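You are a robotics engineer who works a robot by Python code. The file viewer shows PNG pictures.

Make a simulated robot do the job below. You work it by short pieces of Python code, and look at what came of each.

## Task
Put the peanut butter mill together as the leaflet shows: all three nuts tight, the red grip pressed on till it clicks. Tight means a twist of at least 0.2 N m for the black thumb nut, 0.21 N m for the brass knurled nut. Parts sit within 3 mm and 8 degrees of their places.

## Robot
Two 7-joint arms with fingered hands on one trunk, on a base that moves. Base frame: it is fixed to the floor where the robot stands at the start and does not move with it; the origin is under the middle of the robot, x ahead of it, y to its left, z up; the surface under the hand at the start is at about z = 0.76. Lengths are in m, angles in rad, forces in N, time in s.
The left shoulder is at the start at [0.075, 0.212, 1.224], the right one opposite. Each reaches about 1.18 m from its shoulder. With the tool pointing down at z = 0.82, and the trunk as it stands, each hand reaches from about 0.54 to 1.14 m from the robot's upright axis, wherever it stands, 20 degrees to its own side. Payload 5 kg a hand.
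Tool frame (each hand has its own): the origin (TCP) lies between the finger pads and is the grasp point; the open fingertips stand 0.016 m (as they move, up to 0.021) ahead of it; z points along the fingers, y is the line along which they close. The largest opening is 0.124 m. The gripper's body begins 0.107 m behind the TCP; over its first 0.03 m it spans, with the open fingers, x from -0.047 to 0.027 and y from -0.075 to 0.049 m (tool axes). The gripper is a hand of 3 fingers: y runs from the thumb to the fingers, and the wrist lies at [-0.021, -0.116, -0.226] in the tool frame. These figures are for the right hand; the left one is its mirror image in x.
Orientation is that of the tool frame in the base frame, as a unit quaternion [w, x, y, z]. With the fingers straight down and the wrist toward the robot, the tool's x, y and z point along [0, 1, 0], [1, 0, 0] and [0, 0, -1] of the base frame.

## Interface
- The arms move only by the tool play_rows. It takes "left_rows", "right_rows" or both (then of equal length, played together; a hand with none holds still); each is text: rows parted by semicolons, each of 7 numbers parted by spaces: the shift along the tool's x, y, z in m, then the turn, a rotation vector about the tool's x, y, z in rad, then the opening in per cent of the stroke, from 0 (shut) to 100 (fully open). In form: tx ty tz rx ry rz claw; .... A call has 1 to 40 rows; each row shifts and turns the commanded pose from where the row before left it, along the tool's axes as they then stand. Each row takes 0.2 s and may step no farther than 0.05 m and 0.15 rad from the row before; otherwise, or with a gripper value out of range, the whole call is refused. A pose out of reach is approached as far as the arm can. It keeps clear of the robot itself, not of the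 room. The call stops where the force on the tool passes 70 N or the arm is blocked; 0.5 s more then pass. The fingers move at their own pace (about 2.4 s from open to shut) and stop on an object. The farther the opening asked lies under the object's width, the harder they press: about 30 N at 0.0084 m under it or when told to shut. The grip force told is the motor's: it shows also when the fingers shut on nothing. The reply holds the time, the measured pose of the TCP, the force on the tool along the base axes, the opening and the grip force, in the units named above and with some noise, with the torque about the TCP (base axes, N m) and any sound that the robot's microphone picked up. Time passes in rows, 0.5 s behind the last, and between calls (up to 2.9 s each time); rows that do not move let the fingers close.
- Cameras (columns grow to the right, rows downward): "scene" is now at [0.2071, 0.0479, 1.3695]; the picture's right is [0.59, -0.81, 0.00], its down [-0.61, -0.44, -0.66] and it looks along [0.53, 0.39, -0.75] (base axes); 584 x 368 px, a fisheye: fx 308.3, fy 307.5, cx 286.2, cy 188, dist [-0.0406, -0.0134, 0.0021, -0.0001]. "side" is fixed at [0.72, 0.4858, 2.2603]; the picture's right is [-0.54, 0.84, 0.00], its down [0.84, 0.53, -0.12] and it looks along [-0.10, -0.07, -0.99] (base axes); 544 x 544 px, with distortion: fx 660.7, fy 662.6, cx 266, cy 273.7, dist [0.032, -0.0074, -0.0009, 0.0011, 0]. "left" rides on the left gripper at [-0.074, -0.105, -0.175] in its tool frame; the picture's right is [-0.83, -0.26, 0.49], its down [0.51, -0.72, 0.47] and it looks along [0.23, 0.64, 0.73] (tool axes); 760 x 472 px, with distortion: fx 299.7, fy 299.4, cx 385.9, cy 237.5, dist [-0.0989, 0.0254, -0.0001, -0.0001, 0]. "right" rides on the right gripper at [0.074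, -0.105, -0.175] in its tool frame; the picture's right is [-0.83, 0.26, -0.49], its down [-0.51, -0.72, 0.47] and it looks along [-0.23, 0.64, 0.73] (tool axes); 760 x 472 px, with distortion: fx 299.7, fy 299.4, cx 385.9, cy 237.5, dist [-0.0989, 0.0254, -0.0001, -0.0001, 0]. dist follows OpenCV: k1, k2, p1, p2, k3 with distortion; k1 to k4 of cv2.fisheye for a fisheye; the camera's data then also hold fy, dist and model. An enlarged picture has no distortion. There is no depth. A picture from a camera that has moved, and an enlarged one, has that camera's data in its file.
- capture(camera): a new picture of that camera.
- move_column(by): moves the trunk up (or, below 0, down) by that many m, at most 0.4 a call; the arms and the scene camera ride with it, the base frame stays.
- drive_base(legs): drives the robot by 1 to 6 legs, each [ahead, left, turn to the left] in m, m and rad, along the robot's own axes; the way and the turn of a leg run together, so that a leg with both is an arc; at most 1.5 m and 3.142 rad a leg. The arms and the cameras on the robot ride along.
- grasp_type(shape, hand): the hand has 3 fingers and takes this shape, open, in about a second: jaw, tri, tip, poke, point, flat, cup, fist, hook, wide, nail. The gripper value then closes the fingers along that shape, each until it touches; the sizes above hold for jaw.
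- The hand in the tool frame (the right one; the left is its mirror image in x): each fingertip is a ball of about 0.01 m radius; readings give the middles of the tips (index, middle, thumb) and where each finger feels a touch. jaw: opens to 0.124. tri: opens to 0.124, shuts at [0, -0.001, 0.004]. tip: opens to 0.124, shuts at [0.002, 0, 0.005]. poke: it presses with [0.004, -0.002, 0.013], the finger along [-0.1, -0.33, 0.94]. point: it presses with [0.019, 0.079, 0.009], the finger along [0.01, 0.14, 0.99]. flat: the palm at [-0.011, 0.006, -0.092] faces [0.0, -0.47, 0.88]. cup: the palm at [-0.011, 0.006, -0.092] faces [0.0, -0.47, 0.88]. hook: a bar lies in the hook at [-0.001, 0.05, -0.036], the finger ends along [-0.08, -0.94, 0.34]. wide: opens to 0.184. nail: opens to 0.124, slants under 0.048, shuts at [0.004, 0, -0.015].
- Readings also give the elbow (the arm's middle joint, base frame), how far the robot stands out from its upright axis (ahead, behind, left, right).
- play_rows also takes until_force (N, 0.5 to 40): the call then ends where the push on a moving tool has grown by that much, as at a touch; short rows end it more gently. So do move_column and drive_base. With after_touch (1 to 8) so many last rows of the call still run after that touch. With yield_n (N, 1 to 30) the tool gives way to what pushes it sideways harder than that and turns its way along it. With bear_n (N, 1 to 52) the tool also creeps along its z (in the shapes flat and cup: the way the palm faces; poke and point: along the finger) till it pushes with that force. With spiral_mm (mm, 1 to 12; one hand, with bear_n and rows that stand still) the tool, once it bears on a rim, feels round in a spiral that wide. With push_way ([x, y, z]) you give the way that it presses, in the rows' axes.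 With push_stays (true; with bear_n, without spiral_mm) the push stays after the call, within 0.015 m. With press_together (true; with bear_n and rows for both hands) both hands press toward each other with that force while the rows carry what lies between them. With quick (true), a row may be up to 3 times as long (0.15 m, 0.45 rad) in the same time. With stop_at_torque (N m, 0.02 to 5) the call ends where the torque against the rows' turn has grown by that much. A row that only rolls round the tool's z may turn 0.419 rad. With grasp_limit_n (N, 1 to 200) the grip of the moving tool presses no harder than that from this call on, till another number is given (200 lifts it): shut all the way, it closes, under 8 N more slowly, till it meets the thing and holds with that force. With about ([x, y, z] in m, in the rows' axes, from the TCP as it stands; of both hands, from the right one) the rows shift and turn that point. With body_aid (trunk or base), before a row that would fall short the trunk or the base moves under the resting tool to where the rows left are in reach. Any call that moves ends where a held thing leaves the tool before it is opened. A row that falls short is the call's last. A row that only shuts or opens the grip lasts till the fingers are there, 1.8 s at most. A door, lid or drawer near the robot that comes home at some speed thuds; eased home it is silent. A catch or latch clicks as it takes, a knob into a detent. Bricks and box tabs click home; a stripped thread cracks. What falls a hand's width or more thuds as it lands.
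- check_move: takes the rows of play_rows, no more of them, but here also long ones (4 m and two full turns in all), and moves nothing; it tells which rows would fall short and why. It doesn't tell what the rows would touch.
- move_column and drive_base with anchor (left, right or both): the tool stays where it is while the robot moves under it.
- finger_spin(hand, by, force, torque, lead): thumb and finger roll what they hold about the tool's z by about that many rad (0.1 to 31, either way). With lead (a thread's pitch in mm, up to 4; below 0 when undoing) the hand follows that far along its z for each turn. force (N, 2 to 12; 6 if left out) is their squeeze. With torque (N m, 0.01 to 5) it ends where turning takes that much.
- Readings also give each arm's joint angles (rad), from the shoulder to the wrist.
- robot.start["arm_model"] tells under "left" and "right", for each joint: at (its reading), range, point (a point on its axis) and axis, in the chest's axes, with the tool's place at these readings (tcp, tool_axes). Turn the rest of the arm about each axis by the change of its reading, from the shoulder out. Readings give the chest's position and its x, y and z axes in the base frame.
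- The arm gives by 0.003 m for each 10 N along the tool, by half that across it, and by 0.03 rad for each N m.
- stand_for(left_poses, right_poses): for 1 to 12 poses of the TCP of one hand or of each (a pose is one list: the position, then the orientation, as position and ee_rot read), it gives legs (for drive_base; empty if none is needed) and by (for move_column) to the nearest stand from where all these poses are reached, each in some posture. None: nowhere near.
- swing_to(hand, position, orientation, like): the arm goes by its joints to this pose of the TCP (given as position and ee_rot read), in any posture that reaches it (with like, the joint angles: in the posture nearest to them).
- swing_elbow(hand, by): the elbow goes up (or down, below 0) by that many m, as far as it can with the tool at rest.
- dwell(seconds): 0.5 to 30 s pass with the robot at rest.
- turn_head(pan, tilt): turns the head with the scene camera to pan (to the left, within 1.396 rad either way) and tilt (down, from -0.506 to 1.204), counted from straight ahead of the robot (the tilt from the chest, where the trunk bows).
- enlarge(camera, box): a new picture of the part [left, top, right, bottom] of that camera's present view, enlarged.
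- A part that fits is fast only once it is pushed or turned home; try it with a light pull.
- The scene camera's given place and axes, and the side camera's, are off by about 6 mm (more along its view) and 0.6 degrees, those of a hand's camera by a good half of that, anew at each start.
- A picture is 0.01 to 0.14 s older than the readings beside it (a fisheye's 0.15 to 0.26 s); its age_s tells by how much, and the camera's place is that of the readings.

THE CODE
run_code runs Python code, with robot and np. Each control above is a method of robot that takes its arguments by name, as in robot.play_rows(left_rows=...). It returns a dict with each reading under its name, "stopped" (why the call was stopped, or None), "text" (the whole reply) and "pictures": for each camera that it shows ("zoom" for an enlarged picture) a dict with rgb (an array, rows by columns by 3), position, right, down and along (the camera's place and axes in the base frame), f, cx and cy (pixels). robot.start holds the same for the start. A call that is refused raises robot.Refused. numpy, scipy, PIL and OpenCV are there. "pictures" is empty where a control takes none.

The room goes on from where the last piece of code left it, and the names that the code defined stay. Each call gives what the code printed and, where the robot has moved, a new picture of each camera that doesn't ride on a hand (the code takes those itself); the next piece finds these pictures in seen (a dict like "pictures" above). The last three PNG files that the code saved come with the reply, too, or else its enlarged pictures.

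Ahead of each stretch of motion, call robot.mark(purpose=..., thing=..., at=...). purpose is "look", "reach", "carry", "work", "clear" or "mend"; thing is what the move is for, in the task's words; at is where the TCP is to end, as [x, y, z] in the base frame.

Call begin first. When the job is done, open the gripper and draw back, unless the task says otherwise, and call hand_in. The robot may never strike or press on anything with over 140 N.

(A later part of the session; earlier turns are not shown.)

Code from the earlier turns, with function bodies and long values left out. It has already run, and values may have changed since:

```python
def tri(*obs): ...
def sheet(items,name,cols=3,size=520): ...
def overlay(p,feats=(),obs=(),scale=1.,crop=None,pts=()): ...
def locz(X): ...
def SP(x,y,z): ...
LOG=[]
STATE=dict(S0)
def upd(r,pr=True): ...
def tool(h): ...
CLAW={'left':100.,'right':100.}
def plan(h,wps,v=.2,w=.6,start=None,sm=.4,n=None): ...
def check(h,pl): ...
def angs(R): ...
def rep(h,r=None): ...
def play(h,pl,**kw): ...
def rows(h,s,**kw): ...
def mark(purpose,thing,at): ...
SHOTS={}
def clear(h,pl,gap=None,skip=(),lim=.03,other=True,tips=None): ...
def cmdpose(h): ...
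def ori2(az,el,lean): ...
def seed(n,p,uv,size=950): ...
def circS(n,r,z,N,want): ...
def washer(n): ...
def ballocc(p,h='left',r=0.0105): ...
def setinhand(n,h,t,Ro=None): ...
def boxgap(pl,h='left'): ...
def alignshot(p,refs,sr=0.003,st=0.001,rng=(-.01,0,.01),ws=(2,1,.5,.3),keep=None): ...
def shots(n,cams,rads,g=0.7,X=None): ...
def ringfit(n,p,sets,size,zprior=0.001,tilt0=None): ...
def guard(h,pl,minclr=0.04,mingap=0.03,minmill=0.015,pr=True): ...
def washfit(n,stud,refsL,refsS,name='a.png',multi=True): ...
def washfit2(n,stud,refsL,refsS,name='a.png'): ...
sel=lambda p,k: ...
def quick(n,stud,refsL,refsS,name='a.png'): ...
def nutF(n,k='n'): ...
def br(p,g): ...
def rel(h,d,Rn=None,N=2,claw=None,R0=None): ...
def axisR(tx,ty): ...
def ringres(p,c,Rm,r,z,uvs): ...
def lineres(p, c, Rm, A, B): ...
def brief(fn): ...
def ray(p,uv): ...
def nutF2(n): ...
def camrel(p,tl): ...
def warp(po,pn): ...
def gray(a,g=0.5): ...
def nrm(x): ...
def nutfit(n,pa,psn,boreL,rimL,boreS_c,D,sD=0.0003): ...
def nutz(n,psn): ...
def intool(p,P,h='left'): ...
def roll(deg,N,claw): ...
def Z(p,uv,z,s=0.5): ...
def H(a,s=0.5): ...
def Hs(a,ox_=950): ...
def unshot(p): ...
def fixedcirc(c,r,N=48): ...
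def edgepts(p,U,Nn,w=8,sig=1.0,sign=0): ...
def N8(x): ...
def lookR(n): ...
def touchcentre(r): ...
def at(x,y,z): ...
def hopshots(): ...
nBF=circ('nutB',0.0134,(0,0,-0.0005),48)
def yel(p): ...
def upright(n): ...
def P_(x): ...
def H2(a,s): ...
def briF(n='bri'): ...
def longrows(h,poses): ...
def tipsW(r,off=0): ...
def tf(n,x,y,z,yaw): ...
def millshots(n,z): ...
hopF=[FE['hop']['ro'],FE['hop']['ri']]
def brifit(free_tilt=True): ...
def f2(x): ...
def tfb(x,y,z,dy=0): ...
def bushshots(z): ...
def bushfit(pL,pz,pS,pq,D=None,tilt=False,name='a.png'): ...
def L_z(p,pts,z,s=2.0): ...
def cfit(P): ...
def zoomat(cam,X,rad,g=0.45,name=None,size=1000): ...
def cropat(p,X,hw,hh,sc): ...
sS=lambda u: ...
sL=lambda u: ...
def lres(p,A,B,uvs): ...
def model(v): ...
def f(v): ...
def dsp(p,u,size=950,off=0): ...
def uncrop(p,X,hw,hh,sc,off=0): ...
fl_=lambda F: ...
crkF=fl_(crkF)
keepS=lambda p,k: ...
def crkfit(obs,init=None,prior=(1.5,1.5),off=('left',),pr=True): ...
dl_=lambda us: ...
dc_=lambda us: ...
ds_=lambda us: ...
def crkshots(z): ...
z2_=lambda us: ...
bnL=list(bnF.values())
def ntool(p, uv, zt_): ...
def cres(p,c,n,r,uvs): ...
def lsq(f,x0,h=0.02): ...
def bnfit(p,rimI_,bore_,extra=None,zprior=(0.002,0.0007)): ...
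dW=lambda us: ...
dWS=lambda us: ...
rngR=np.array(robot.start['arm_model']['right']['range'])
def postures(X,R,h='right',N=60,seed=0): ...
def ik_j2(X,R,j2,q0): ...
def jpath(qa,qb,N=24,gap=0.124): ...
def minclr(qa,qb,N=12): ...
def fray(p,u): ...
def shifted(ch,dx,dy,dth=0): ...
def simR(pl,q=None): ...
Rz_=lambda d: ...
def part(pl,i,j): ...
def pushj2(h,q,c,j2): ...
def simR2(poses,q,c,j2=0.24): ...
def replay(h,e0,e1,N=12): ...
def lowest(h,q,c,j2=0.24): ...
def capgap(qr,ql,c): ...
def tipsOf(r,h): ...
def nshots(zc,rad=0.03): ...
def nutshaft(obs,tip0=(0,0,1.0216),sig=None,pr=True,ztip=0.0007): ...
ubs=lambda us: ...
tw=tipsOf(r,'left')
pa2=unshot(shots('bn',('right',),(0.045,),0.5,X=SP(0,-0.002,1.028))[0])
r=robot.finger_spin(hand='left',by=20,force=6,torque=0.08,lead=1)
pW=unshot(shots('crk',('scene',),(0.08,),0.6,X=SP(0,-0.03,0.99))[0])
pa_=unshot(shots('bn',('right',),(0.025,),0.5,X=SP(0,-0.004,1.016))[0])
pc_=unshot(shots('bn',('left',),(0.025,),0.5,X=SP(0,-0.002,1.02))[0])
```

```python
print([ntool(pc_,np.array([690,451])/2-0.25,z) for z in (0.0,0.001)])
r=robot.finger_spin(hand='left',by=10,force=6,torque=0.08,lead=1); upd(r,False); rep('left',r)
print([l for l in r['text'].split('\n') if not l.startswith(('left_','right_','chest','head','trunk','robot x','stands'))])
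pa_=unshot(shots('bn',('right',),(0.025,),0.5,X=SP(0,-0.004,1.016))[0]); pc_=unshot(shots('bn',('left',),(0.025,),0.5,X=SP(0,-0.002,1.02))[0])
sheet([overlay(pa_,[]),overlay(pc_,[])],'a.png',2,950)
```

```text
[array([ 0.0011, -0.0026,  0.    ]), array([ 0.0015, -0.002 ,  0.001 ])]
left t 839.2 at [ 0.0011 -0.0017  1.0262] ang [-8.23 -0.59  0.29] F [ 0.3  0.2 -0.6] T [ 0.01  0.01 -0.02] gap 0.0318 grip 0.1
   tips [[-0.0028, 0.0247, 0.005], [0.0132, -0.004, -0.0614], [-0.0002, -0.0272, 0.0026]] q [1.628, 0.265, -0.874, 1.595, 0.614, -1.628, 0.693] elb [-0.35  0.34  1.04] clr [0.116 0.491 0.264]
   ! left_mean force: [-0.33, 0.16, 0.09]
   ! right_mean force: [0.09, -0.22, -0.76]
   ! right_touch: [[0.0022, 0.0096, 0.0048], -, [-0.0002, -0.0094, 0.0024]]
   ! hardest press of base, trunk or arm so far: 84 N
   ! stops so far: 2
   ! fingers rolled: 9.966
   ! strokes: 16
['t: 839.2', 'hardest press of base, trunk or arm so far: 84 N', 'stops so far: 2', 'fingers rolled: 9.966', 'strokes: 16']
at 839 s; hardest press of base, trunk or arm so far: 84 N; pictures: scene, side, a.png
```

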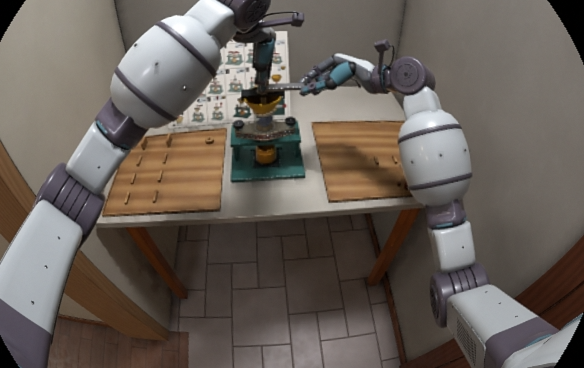

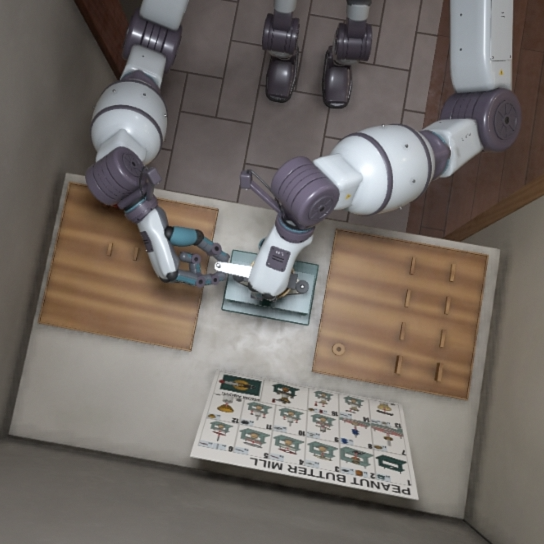

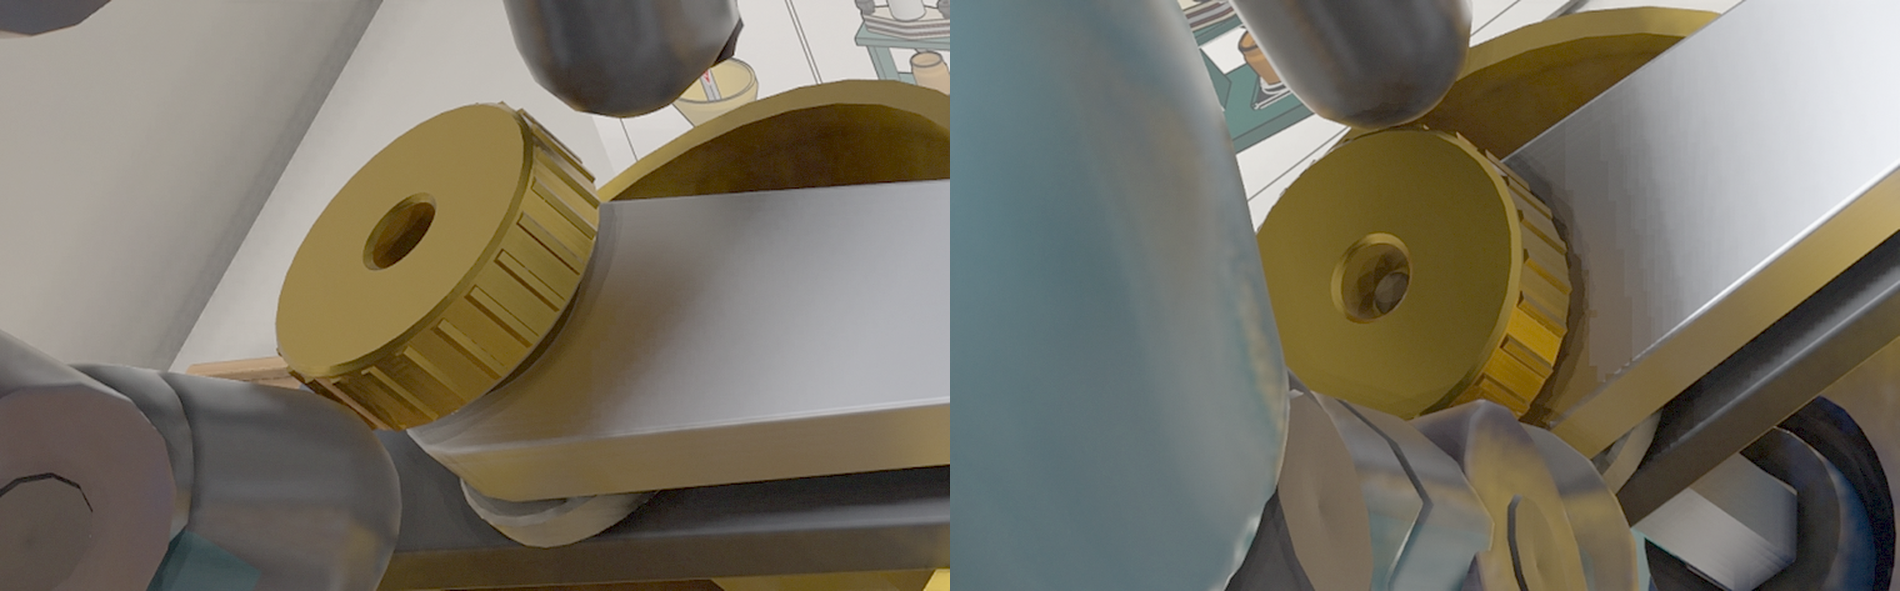

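```python
print(type(SHOTS), len(SHOTS))
import glob
pB1=unshot(shots('bn',('left',),(0.012,),0.45,X=SP(-0.0008,-0.0015,1.025))[0]); print(pB1['f'])
overlay(pB1,[],scale=2).save('a.png')
for e in LOG:
    if isinstance(e,dict) and 'fingers rolled' in e.get('text',''): print(e['t'],[l for l in e['text'].split('\n') if not l.startswith(('left_','right_','chest','head','trunk','robot x','stands','hardest','stops so','t:'))],locz(np.array(e['left_position'])))
```

```text
<class 'dict'> 299
4105.9
433.4 ['fingers rolled: 16.93', 'strokes: 25', 'stopped: the twist at the wrist rose to the torque asked for'] [0.0024 0.0652 0.9099]
537.9 ['fingers rolled: 16.825', 'strokes: 25', 'stopped: the twist at the wrist rose to the torque asked for'] [ 0.0025 -0.0661  0.9109]
804.7 ['fingers rolled: 19.949', 'strokes: 30'] [ 0.0014 -0.0013  1.0269]
839.2 ['fingers rolled: 9.966', 'strokes: 16'] [ 0.0017 -0.0027  1.0255]
at 839 s; hardest press of base, trunk or arm so far: 84 N; pictures: a.png
```

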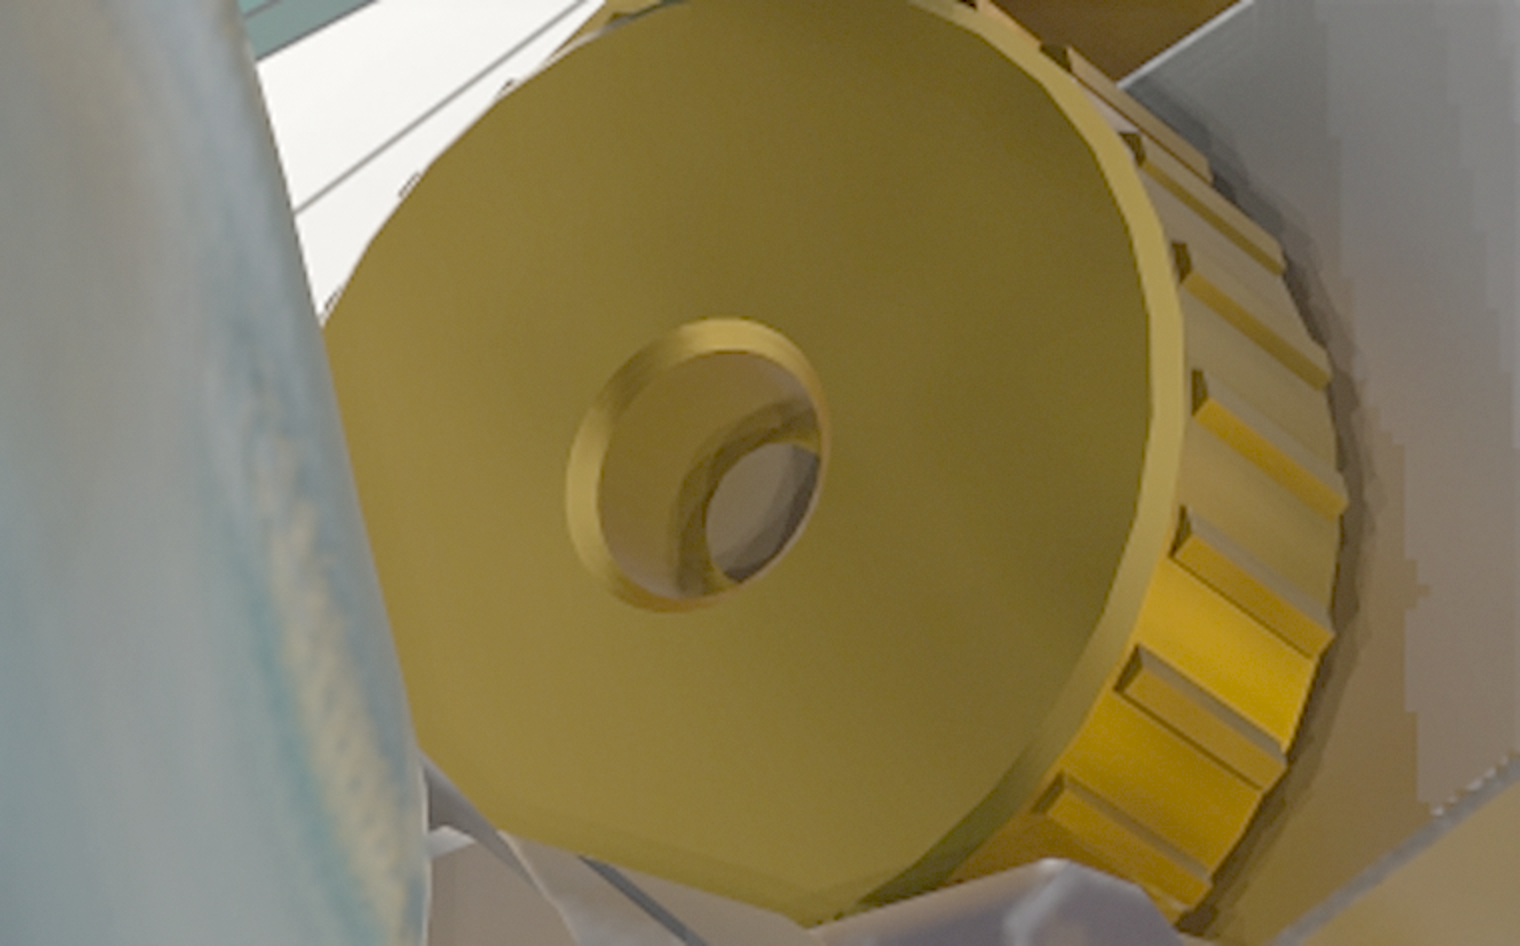

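```python
Xm,Rm_=tool('left')
tN_=ntool(pB1,np.array([698,465])/2-0.25,-0.0005); print(tN_, locz(Xm+Rm_@tN_))
Rt_=ori2(18,0.3,-0.3)
cN_=Xm+Rm_@tN_
Xt_=cN_-Rt_@np.array([0.0015,0.003,0.0012])
X,R=cmdpose('left')
pl=plan('left',[(X+[0,0,0.012],R,{'v':0.06,'claw':60}),(Xt_+[0,0,0.014],Rt_,{'w':0.6,'claw':100})],start=(X,R)); guard('left',pl,mingap=0.0); clear('left',pl,skip=('crkOn','shaft')); check('left',pl)
print(np.array(rngR).shape)
```

```text
[ 0.001  -0.0016 -0.0005] [-0.0003 -0.0005  1.0267]
guard: rows 7 clr [0.116 0.438 0.265] armgap 0.031 mill 0.136(row 1) margin 0.13(j6) err 0.0000 q [ 1.66  0.18 -0.9   1.56  0.42 -1.88  1.07]
clear: hopOn 25.0 mm (row 1), briOn 19.3 mm (row 1)
sim rows 7 q [ 1.66  0.18 -0.9   1.56  0.42 -1.88  1.07] minmargin [1.31 0.58 1.67 0.92 2.25 0.13 1.93] elb [-0.34  0.3   1.05] clr [0.116 0.438 0.265]
every row is in reach
left fingertips at the last pose, as now bent (base frame): [[0.616, 0.424, 1.037], [0.584, 0.417, 1.104], [0.575, 0.392, 1.039]]
(7, 2)
at 839 s; hardest press of base, trunk or arm so far: 84 N; pictures: scene, side
```

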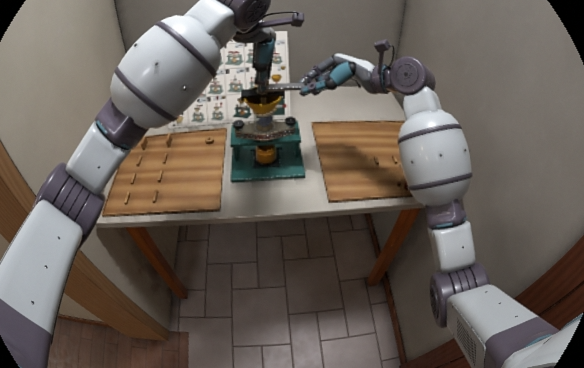

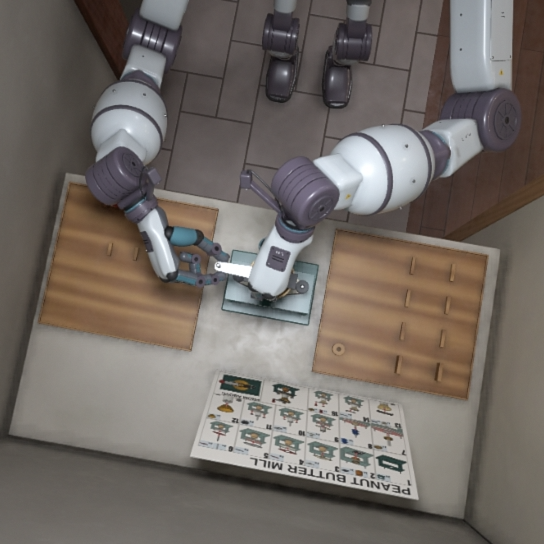

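```python
Rt_=ori2(15,0.3,-0.3); Xt_=cN_-Rt_@np.array([0.0015,0.003,0.0012])+(X-Xm)
pl=plan('left',[(X+[0,0,0.012],R,{'v':0.06,'claw':60}),(Xt_+[0,0,0.014],Rt_,{'w':0.6,'claw':100})],start=(X,R))
mark('reach','brass knurled nut',Xt_)
r=play('left',pl)
r=robot.grasp_type(shape='tri',hand='left'); upd(r,False); CLAW['left']=100
rw=['0 0 0.001 0 0 0 70','0 0 0.001 0 0 0 50','0 0 0.001 0 0 0 36','0 0 0.001 0 0 0 34','0 0 0.002 0 0 0 34','0 0 0.003 0 0 0 34','0 0 0.003 0 0 0 34','0 0 0.002 0 0 0 34','0 0 0 0 0 0 34','0 0 0 0 0 0 34']
r=rows('left',';'.join(rw),until_force=3); CLAW['left']=34
tw=tipsOf(r,'left')
pa_=unshot(shots('bn',('right',),(0.04,),0.5,X=SP(0,-0.004,1.02))[0]); pc_=unshot(shots('bn',('left',),(0.03,),0.5,X=SP(0,-0.002,1.022))[0])
sheet([overlay(pa_,[],pts=tw),overlay(pc_,[],pts=tw)],'a.png',2,950); print(locz(np.array(tw)))
```

```text
left t 841.1 at [-0.0051 -0.0038  1.0393] ang [15.08  0.1   0.23] F [-0.4 -0.2  0.5] T [-0.02  0.01 -0.03] gap 0.1202 grip 0.1
   tips [[0.0002, 0.069, 0.0039], [0.0123, -0.0036, -0.0562], [0.0, -0.0714, 0.0033]] q [1.688, 0.22, -0.949, 1.581, 0.497, -1.829, 1.084] elb [-0.34  0.32  1.07] clr [0.136 0.444 0.277]
   ! right_touch: [[0.0018, 0.0094, 0.0051], -, [0.0005, -0.0091, 0.0034]]
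   ! left joints allow a turn about the tool's z of: [2.793, -2.094]
   ! hardest press of base, trunk or arm so far: 84 N
   ! stops so far: 2
left t 846.5 at [-0.004  -0.0031  1.026 ] ang [14.93  0.08  0.3 ] F [ 1.   0.6 -0.8] T [0.01 0.02 0.04] gap 0.0426 grip 0.0
   tips [[-0.0127, 0.0311, 0.0054], [0.0123, 0.0315, 0.0044], [0.0, -0.0318, 0.0027]] q [1.669, 0.225, -0.955, 1.583, 0.485, -1.813, 1.086] elb [-0.34  0.32  1.06] clr [0.134 0.446 0.271]
   ! left_mean force: [0.0, -0.81, -0.29]
   ! right_mean force: [0.63, -0.48, 0.6]
   ! right_touch: [[0.0021, 0.0082, 0.0042], -, [0.0013, -0.0085, 0.0039]]
   ! left joints allow a turn about the tool's z of: [2.967, -2.269]
   ! hardest press of base, trunk or arm so far: 84 N
   ! stops so far: 2
[[ 0.0295 -0.0069  1.022 ]
 [ 0.0234  0.0174  1.023 ]
 [-0.0346 -0.0108  1.0243]]
at 846 s; hardest press of base, trunk or arm so far: 84 N; pictures: scene, side, a.png
```

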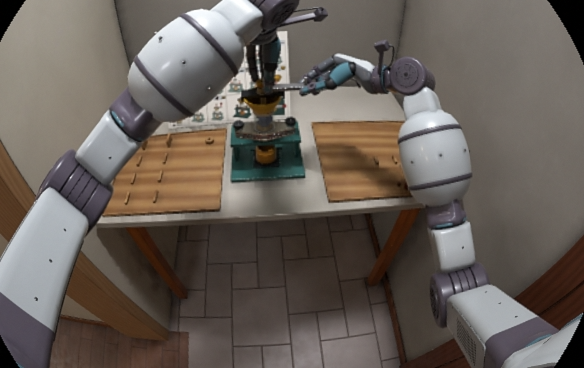

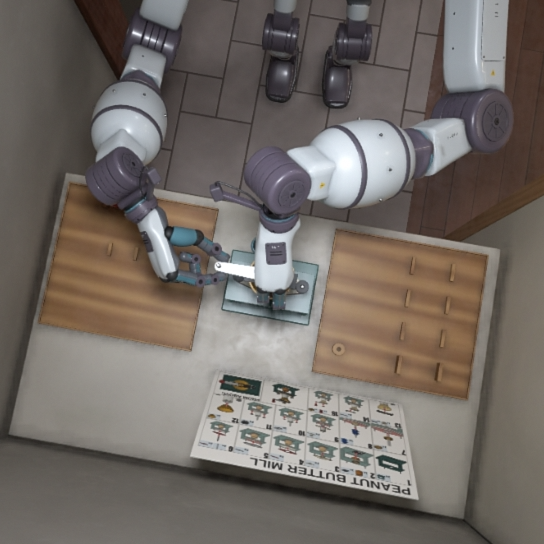

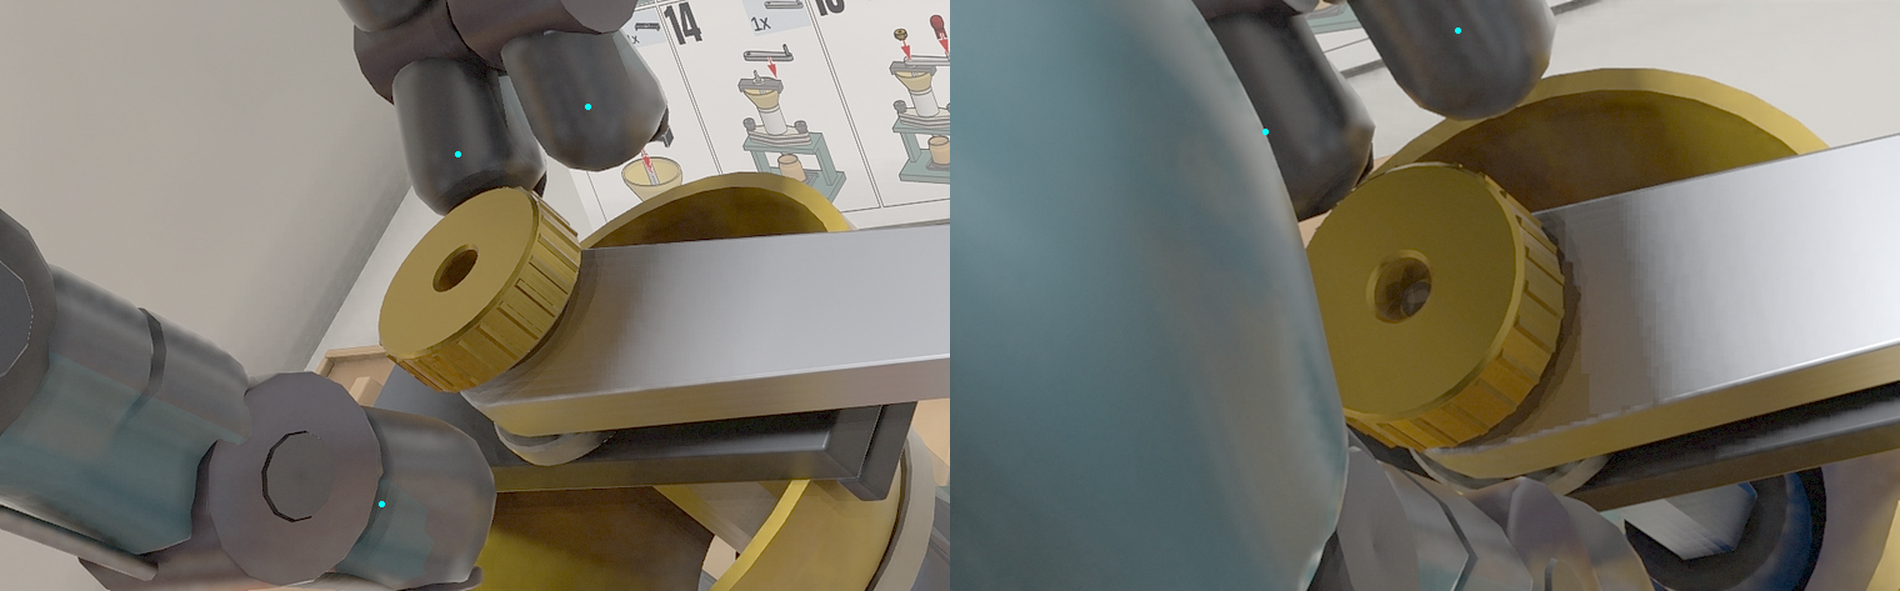

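```python
for z in (-0.001,0.0,0.001): print(ntool(pc_,dsp(pc_,(1400,286),950,950),z))
P,e=tri((pc_,dsp(pc_,(1400,286),950,950)),(pa_,dsp(pa_,(457,268)))); Xm,Rm_=tool('left'); print(locz(P),e,Rm_.T@(P-Xm))
print(roll(30,12,0)[:2] if isinstance(roll(30,12,0),list) else roll(30,12,0)[:80])
for e in LOG:
    if isinstance(e,dict) and 555<e['t']<567: print(e['t'],e['left_ft_torque'],e['left_contact_force'],e['left_grasp_force'],e.get('stopped'))
```

```text
[ 0.0008  0.003  -0.001 ]
[0.0013 0.0037 0.    ]
[0.0017 0.0043 0.001 ]
[ 0.0003 -0.0001  1.0244] [0.0003 0.0003] [0.0018 0.0049 0.0016]
['0 0 0 0 0 0.04363 0', '0 0 0 0 0 0.04363 0']
555.1 [0.01, -0.05, 0.03] [-7.0, -4.1, 0.7] 25.0 None
560.9 [0.04, -0.01, -0.05] [0.2, -1.2, -0.1] 15.2 None
565.0 [-0.01, -0.04, 0.29] [-2.2, -2.1, 0.4] 22.3 None
566.8 [0.0, 0.01, 0.02] [0.1, 0.1, -0.2] 0.0 None
at 846 s; hardest press of base, trunk or arm so far: 84 N; pictures: none, as the robot has not moved
```

```python
mark('work','brass knurled nut',Xm)
r=rows('left','0 0 0 0 0 0 0;0 0 0 0 0 0 0',grasp_limit_n=20); CLAW['left']=0
print(touchcentre(r))
pB0=unshot(shots('bn',('right',),(0.045,),0.5,X=SP(0,-0.004,1.005))[0])
r=rows('left',';'.join(roll(32,13,0)),about=[0.0012,0.0028,0],stop_at_torque=0.3)
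print('right F',r['right_contact_force'],'T',r['right_ft_torque'])
r=robot.dwell(seconds=0.5); upd(r,False); print('left T',r['left_ft_torque'],'F',r['left_mean force'],'right F',r['right_mean force'],r['right_fingertips'])
pB1=unshot(shots('bn',('right',),(0.045,),0.5,X=SP(0,-0.004,1.005))[0])
sheet([overlay(pB0,[]),overlay(pB1,[])],'a.png',2,950)
```

```text
left t 848.5 at [-0.004  -0.0028  1.0255] ang [14.87  0.08  0.3 ] F [-0.2 -1.3 -0.4] T [-0.01 -0.03 -0.02] gap 0.0209 grip 14.4
   tips [[-0.0124, 0.0164, 0.004], [0.0137, 0.0232, 0.0049], [0.0006, -0.017, 0.0033]] q [1.669, 0.227, -0.955, 1.585, 0.485, -1.812, 1.084] elb [-0.34  0.32  1.06] clr [0.133 0.446 0.271]
   ! left_mean force: [0.46, -0.12, 0.11]
   ! left_touch: [[-0.0071, 0.0125, 0.0041], [0.0105, 0.0166, 0.0056], [0.001, -0.0097, 0.0026]]
   ! right_mean force: [0.09, -0.54, 0.79]
   ! right_touch: [[0.0016, 0.0091, 0.0058], -, [0.0005, -0.0095, 0.0039]]
   ! left joints allow a turn about the tool's z of: [2.967, -2.269]
   ! hardest press of base, trunk or arm so far: 84 N
   ! stops so far: 2
(array([0.0042, 0.004 ]), np.float64(0.01408454620819134))
left t 852.2 at [-0.004  -0.0009  1.0272] ang [-16.76  -0.34   0.18] F [ 0.8 -1.1 -1.4] T [-0.01 -0.05  0.09] gap 0.0179 grip 20.1
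   tips [[-0.0128, 0.0176, 0.0054], [0.0117, 0.0217, 0.0052], [-0.0024, -0.0174, 0.0032]] q [1.656, 0.318, -0.916, 1.606, 0.744, -1.541, 0.597] elb [-0.36  0.36  1.05] clr [0.093 0.509 0.277]
   ! left_touch: [[-0.0068, 0.0133, 0.0055], [0.0088, 0.0157, 0.005], [0.0, -0.0104, 0.003]]
   ! right_touch: [[0.0022, 0.0087, 0.0052], -, [0.001, -0.0094, 0.0043]]
   ! left joints allow a turn about the tool's z of: [2.269, -2.793]
   ! hardest press of base, trunk or arm so far: 84 N
   ! stops so far: 2
right F [0.2, -1.5, 1.6] T [0.01, -0.02, -0.01]
left T [0.01, 0.01, 0.1] F [1.12, 0.54, -2.04] right F [-0.53, -1.57, 1.52] [[0.0018, 0.0157, 0.0045], [-0.0128, -0.0029, -0.0706], [-0.0006, -0.0182, 0.0028]]
at 853 s; hardest press of base, trunk or arm so far: 84 N; pictures: scene, side, a.png
```

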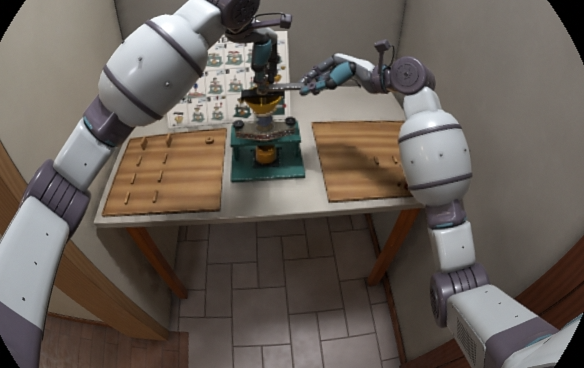

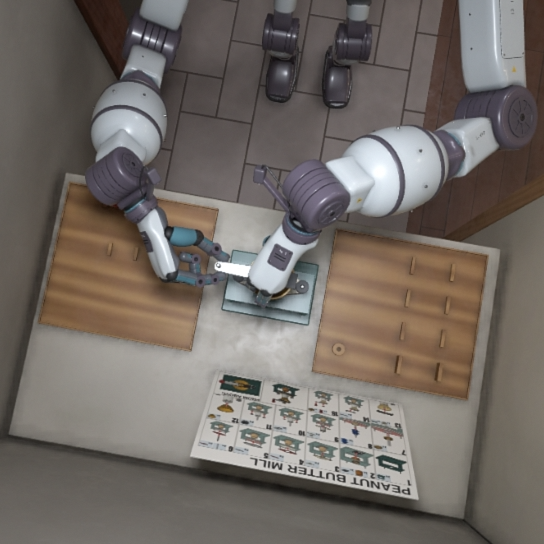

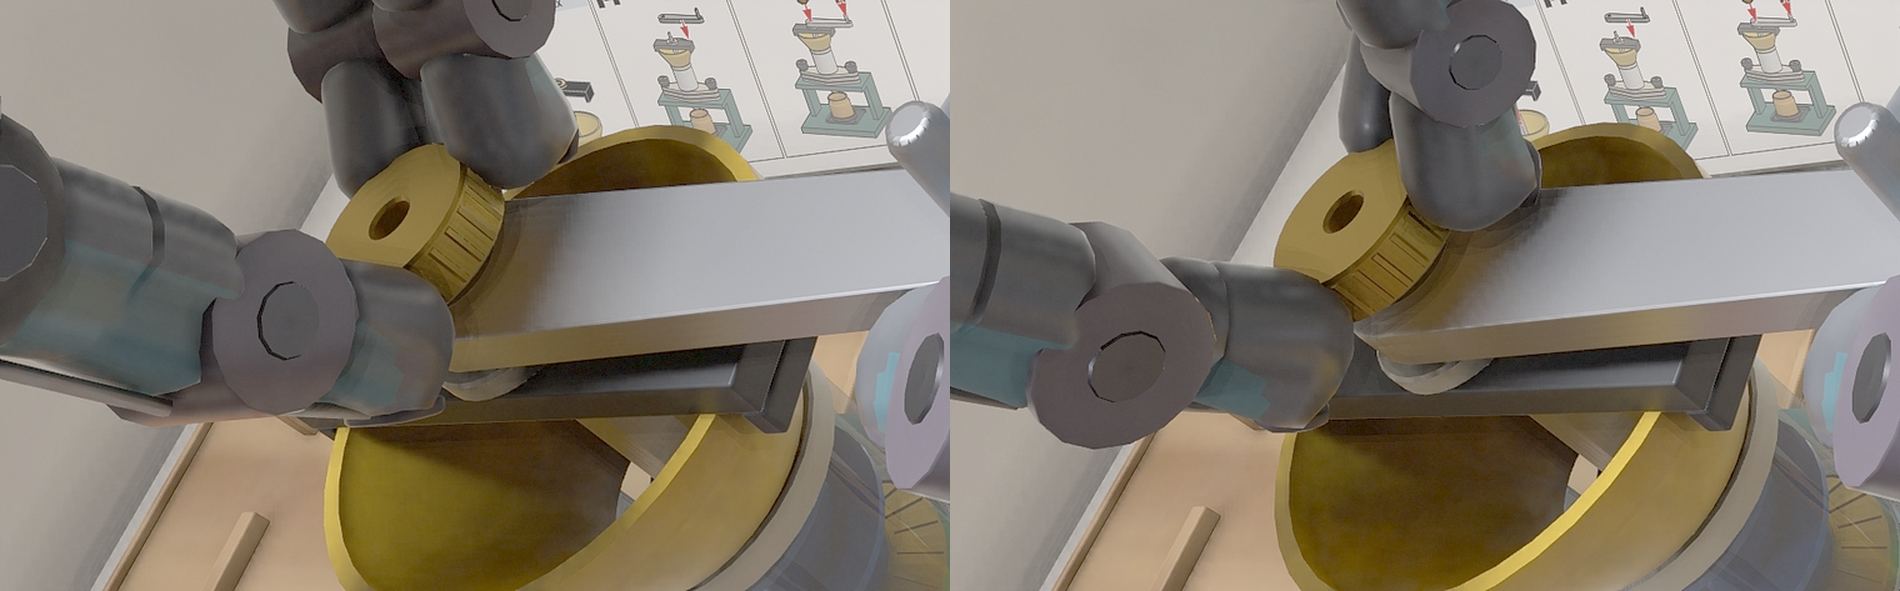

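```python
import inspect
print(STATE['text'])
ps=[zoomat(c,SP(0,-0.02,1.005),0.075,0.55) for c in ('scene','right','left','side')]
sheet(ps,'s.png',2,700)
print(angs('left') if False else '', locz(tool('left')[0]), locz(tool('right')[0]))
```

```text
t: 852.7
left_position: [0.5944, 0.4105, 1.0272]
left_ee_rot: [-0.002, 0.666, 0.746, 0.003]
left_contact_force: [0.9, 0.0, -2.3]
left_mean force: [1.12, 0.54, -2.04]
left_ft_torque: [0.01, 0.01, 0.1]
left_finger_gap: 0.0179
left_grasp_force: 20.4
left_shape: tri
left_fingertips: [[-0.0128, 0.0176, 0.0054], [0.0117, 0.0217, 0.0052], [-0.0024, -0.0174, 0.0032]]
left_touch: [[-0.0078, 0.013, 0.0052], [0.009, 0.0155, 0.0048], [0.0005, -0.0104, 0.0034]]
left_joint angles: [1.656, 0.318, -0.916, 1.606, 0.744, -1.539, 0.597]
left_elbow: [0.1266, 0.6068, 1.0529]
right_position: [0.6361, 0.3242, 1.0046]
right_ee_rot: [-0.427, 0.484, 0.711, 0.281]
right_contact_force: [0.4, -2.2, 0.7]
right_mean force: [-0.53, -1.57, 1.52]
right_ft_torque: [0.0, -0.02, 0.04]
right_finger_gap: 0.0156
right_grasp_force: 8.7
right_shape: tip
right_fingertips: [[0.0018, 0.0157, 0.0045], [-0.0128, -0.0029, -0.0706], [-0.0006, -0.0182, 0.0028]]
right_touch: [[0.002, 0.0088, 0.0046], -, [0.0007, -0.0101, 0.0034]]
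right_joint angles: [1.031, 0.346, -0.04, 1.717, 1.061, -1.234, 0.71]
right_elbow: [0.2861, -0.103, 0.8541]
trunk travel left (down, up): [-0.417, 0.147]
robot x, y, heading: [-0.1777, 0.0791, 0.46]
stands out: [0.913, 0.265, 0.426, 0.47]
chest position: [-0.1273, 0.1077, 1.2318]
chest axes: [[0.7858, 0.3932, -0.4774], [-0.4474, 0.8943, 0.0002], [0.4271, 0.2135, 0.8787]]
head pan, tilt: [-0.148, 0.853]
hardest press of base, trunk or arm so far: 84 N
stops so far: 2
 [-0.0039 -0.0008  1.0273] [-0.0003 -0.0982  1.0054]
at 853 s; hardest press of base, trunk or arm so far: 84 N; pictures: s.png
```

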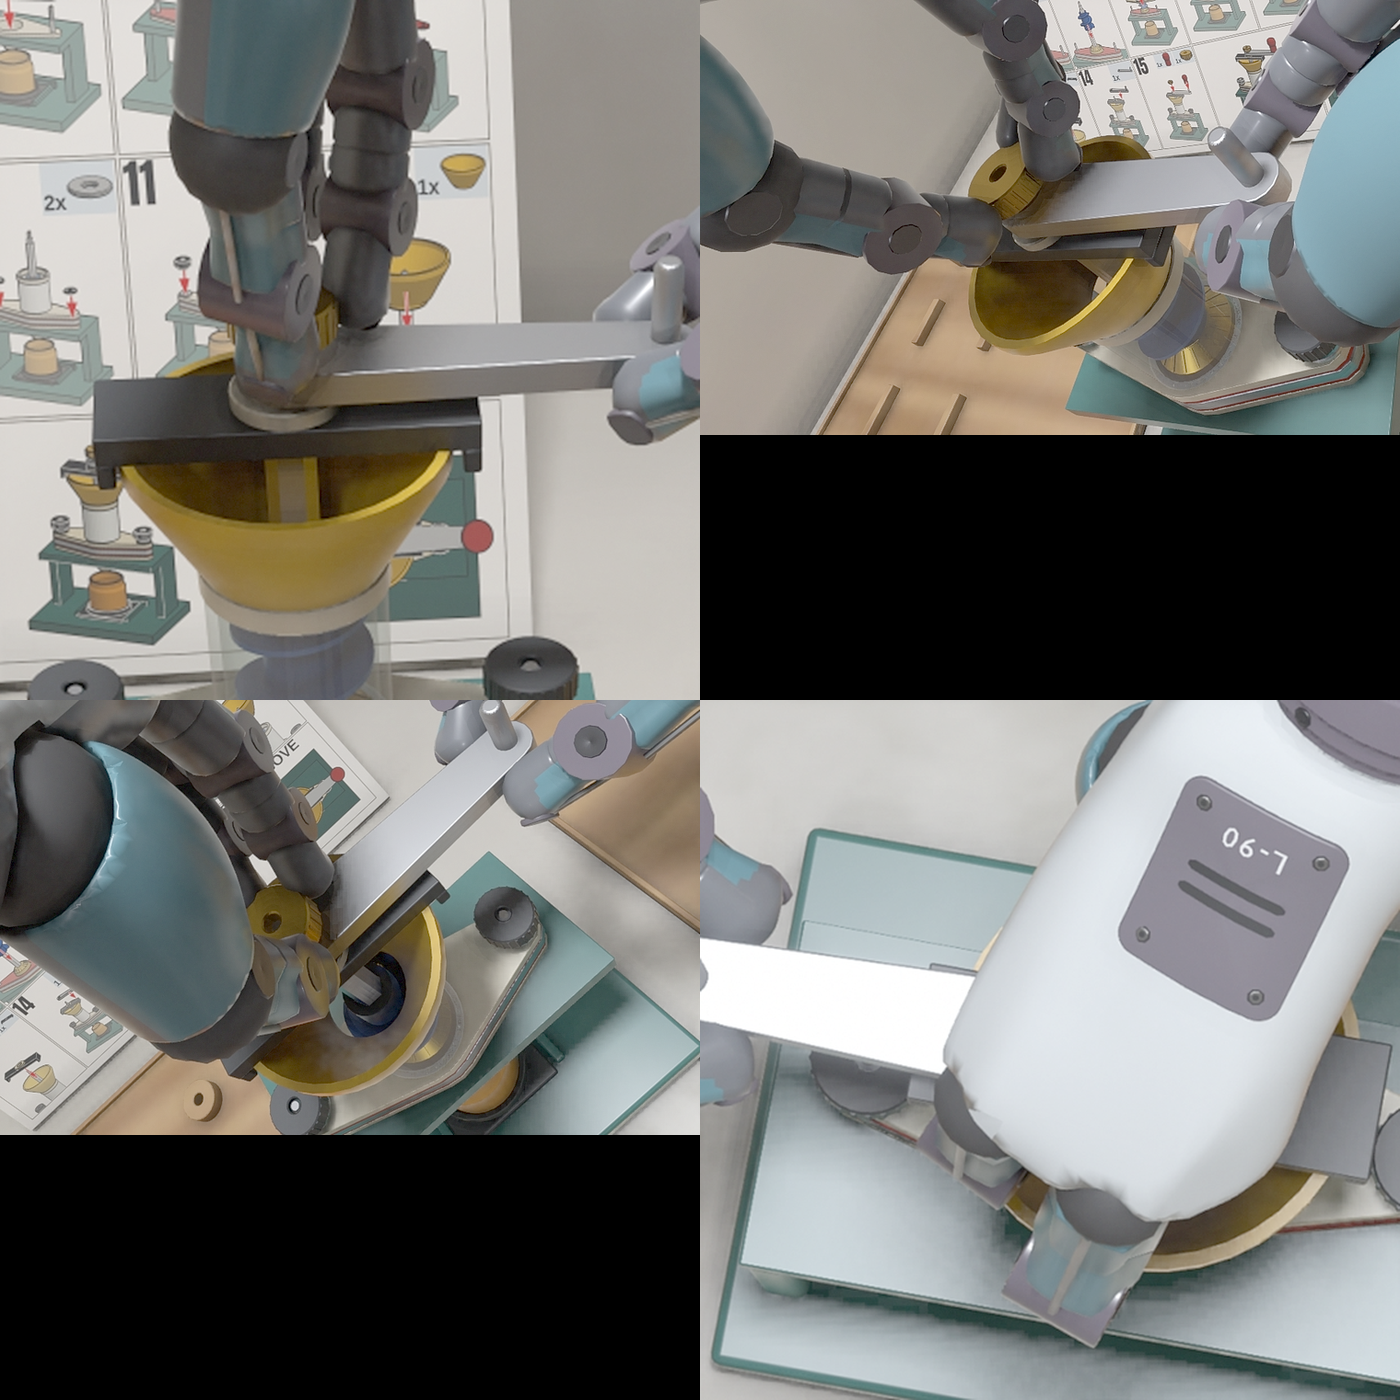

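```python
for L in LOG[-8:]:
    print(L['t'], L.get('stopped'), L.get('left_shape'), np.round(locz(np.array(L['left_position'])),4), L['left_finger_gap'], L['left_grasp_force'], L['left_ft_torque'], L.get('left_mean force'), L.get('right_mean force'), L['right_ft_torque'])
pA=[zoomat('scene',SP(0,0,0.975),0.035,0.5), zoomat('right',SP(0,0,1.015),0.03,0.5), zoomat('left',SP(0,0,1.015),0.03,0.5), zoomat('left',SP(0,0,0.955),0.03,0.4)]
sheet(pA,'s.png',2,700)
```

```text
804.7 None tip [ 0.0014 -0.0013  1.0269] 0.0333 0.1 [0.02, 0.01, -0.01] [-0.1, 0.05, 0.12] [0.21, -0.42, -0.84] [0.0, 0.0, 0.02]
839.2 None tip [ 0.0017 -0.0027  1.0255] 0.0318 0.1 [0.01, 0.01, -0.02] [-0.33, 0.16, 0.09] [0.09, -0.22, -0.76] [0.03, 0.0, -0.04]
841.1 None tip [-0.0039 -0.0039  1.0401] 0.1202 0.1 [-0.02, 0.0, -0.03] None None [0.01, -0.01, 0.03]
842.0 None tri [-0.0039 -0.0039  1.0402] 0.1132 0.2 [0.03, -0.03, -0.01] None None [0.01, -0.01, 0.01]
846.5 None tri [-0.0038 -0.0026  1.0272] 0.0426 0.0 [0.0, 0.02, 0.04] [0.0, -0.81, -0.29] [0.63, -0.48, 0.6] [-0.01, -0.05, -0.01]
848.5 None tri [-0.0037 -0.0022  1.0268] 0.0209 14.4 [0.0, -0.03, -0.02] [0.46, -0.12, 0.11] [0.09, -0.54, 0.79] [0.01, 0.0, 0.01]
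852.2 None tri [-0.0033 -0.0018  1.0271] 0.0179 20.1 [0.01, -0.05, 0.09] None None [0.01, -0.02, -0.01]
852.7 None tri [-0.0033 -0.0018  1.0272] 0.0179 20.4 [0.01, 0.01, 0.1] [1.12, 0.54, -2.04] [-0.53, -1.57, 1.52] [0.0, -0.02, 0.04]
at 853 s; hardest press of base, trunk or arm so far: 84 N; pictures: s.png
```

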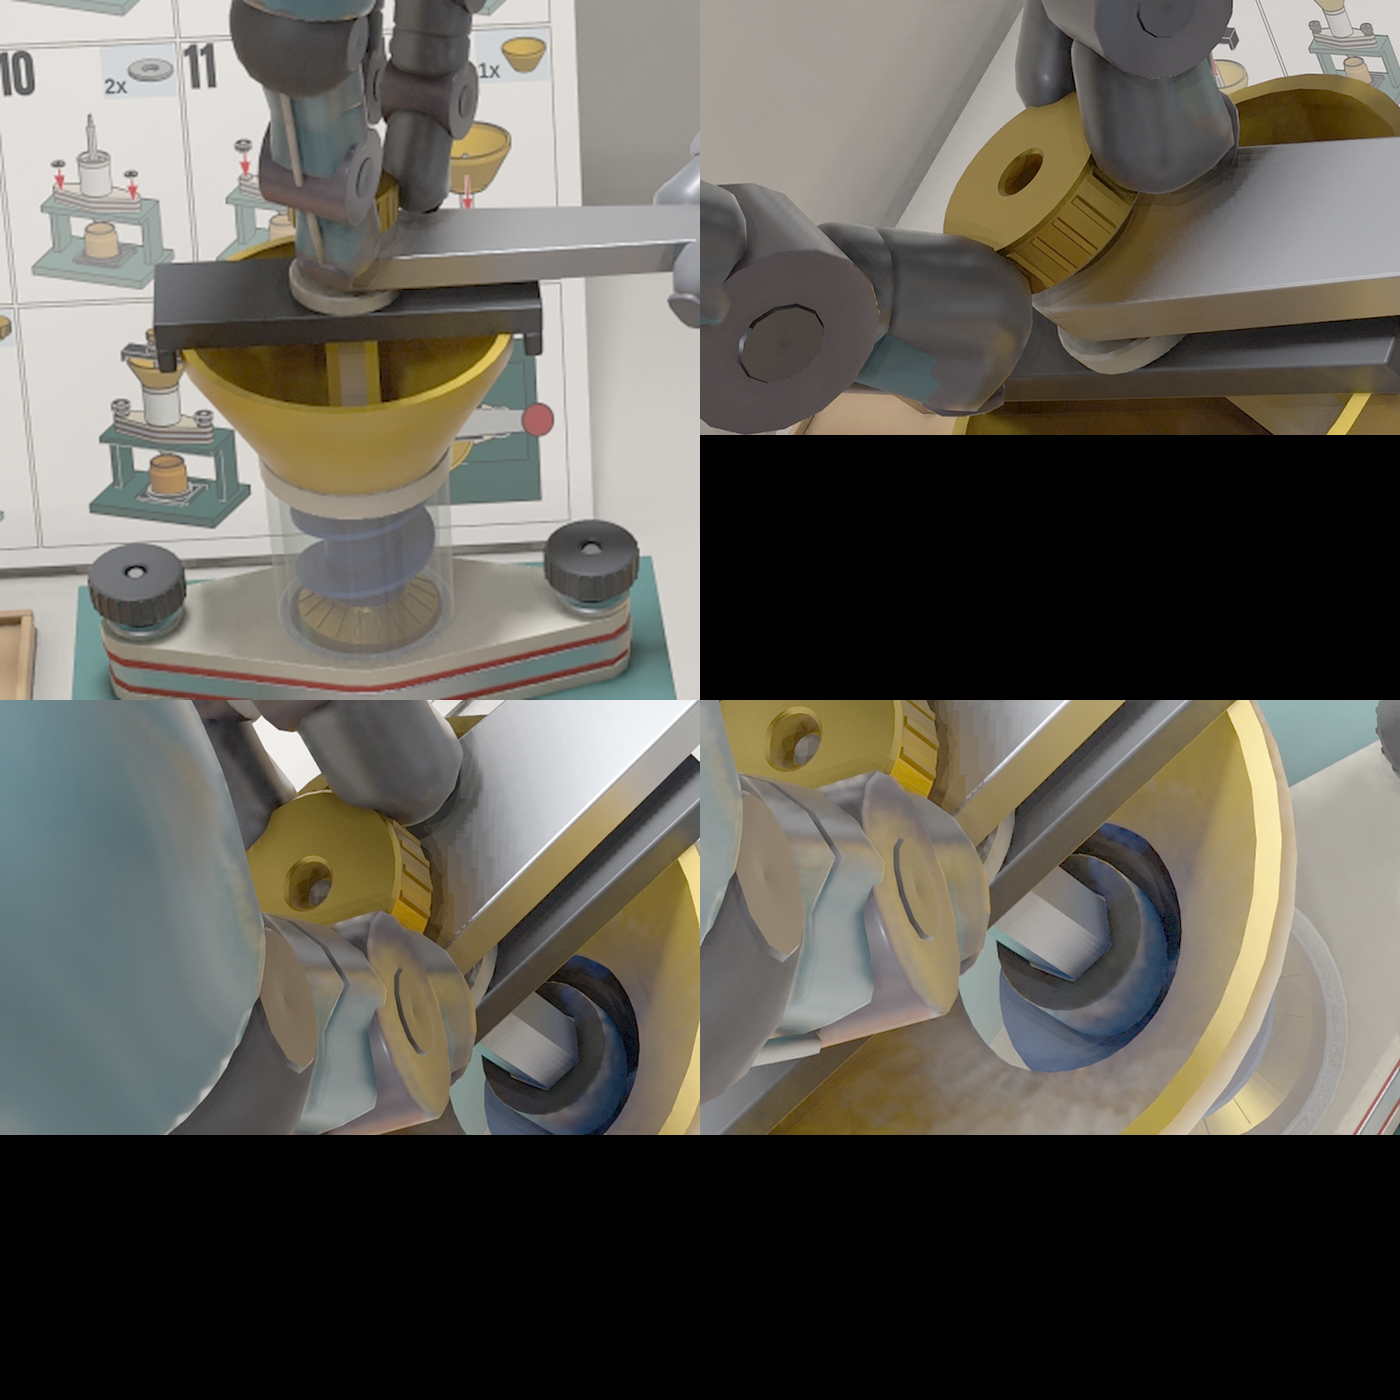

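```python
mark('work','brass knurled nut',SP(-0.004,-0.001,1.027))
s=['0 0 0 0 0 0 33']+roll(-32,5,33)
r=rows('left',';'.join(s),about=[0.0012,0.0028,0])
r=rows('left','0 0 0 0 0 0 0;0 0 0 0 0 0 0;0 0 0 0 0 0 0',grasp_limit_n=20)
print(STATE['text'])
```

```text
left t 856.2 at [-0.0035 -0.0035  1.0265] ang [15.17 -0.14  0.32] F [-0.9  0.8  0.1] T [-0.   -0.01 -0.01] gap 0.0422 grip 0.2
   tips [[-0.0116, 0.0297, 0.0054], [0.0125, 0.0302, 0.0049], [0.0004, -0.0311, 0.0023]] q [1.672, 0.222, -0.956, 1.58, 0.483, -1.819, 1.087] elb [-0.34  0.32  1.06] clr [0.134 0.445 0.273]
   ! right_touch: [[0.0021, 0.0093, 0.0046], -, [0.0012, -0.0085, 0.0041]]
   ! left joints allow a turn about the tool's z of: [2.967, -2.269]
   ! hardest press of base, trunk or arm so far: 84 N
   ! stops so far: 2
left t 858.9 at [-0.0046 -0.0028  1.0259] ang [15.18 -0.17  0.4 ] F [ 1.  -1.3  0.3] T [-0.06 -0.04  0.03] gap 0.0186 grip 19.8
   tips [[-0.0118, 0.0155, 0.0053], [0.0129, 0.0221, 0.0047], [0.0002, -0.0193, 0.0031]] q [1.67, 0.223, -0.956, 1.585, 0.483, -1.819, 1.089] elb [-0.34  0.32  1.06] clr [0.134 0.445 0.272]
   ! left_mean force: [0.8, -0.29, -0.05]
   ! left_touch: [[-0.0066, 0.0099, 0.0052], [0.0101, 0.0154, 0.0039], [0.0011, -0.0111, 0.0028]]
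   ! right_mean force: [0.12, -0.41, 1.29]
   ! right_touch: [[0.0022, 0.0087, 0.0048], -, [0.0005, -0.0085, 0.0044]]
   ! left joints allow a turn about the tool's z of: [2.967, -2.269]
   ! hardest press of base, trunk or arm so far: 84 N
   ! stops so far: 2
t: 858.9
left_position: [0.5933, 0.4083, 1.0266]
left_ee_rot: [0.0, 0.437, 0.899, 0.004]
left_contact_force: [1.4, -0.8, 0.3]
left_mean force: [0.8, -0.29, -0.05]
left_ft_torque: [-0.04, -0.06, 0.03]
left_finger_gap: 0.0186
left_grasp_force: 19.8
left_shape: tri
left_fingertips: [[-0.0118, 0.0155, 0.0053], [0.0129, 0.0221, 0.0047], [0.0002, -0.0193, 0.0031]]
left_touch: [[-0.0066, 0.0099, 0.0052], [0.0101, 0.0154, 0.0039], [0.0011, -0.0111, 0.0028]]
left_joint angles: [1.67, 0.223, -0.956, 1.585, 0.483, -1.819, 1.089]
left_elbow: [0.1557, 0.5737, 1.0598]
right_position: [0.6358, 0.3246, 1.0049]
right_ee_rot: [-0.427, 0.482, 0.712, 0.281]
right_contact_force: [0.3, 0.0, 2.5]
right_mean force: [0.12, -0.41, 1.29]
right_ft_torque: [0.04, -0.03, -0.01]
right_finger_gap: 0.0156
right_grasp_force: 8.0
right_shape: tip
right_fingertips: [[0.0018, 0.0157, 0.0045], [-0.0128, -0.0029, -0.0706], [-0.0006, -0.0182, 0.0028]]
right_touch: [[0.0022, 0.0087, 0.0048], -, [0.0005, -0.0085, 0.0044]]
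right_joint angles: [1.03, 0.346, -0.04, 1.717, 1.061, -1.232, 0.709]
right_elbow: [0.2865, -0.1005, 0.853]
left joints allow a turn about the tool's z of: [2.967, -2.269]
trunk travel left (down, up): [-0.417, 0.147]
robot x, y, heading: [-0.1776, 0.0791, 0.46]
stands out: [0.907, 0.265, 0.377, 0.47]
chest position: [-0.1277, 0.1081, 1.2326]
chest axes: [[0.7863, 0.3934, -0.4765], [-0.4473, 0.8944, 0.0002], [0.4262, 0.213, 0.8792]]
head pan, tilt: [-0.148, 0.853]
hardest press of base, trunk or arm so far: 84 N
stops so far: 2
at 859 s; hardest press of base, trunk or arm so far: 84 N; pictures: scene, side
```

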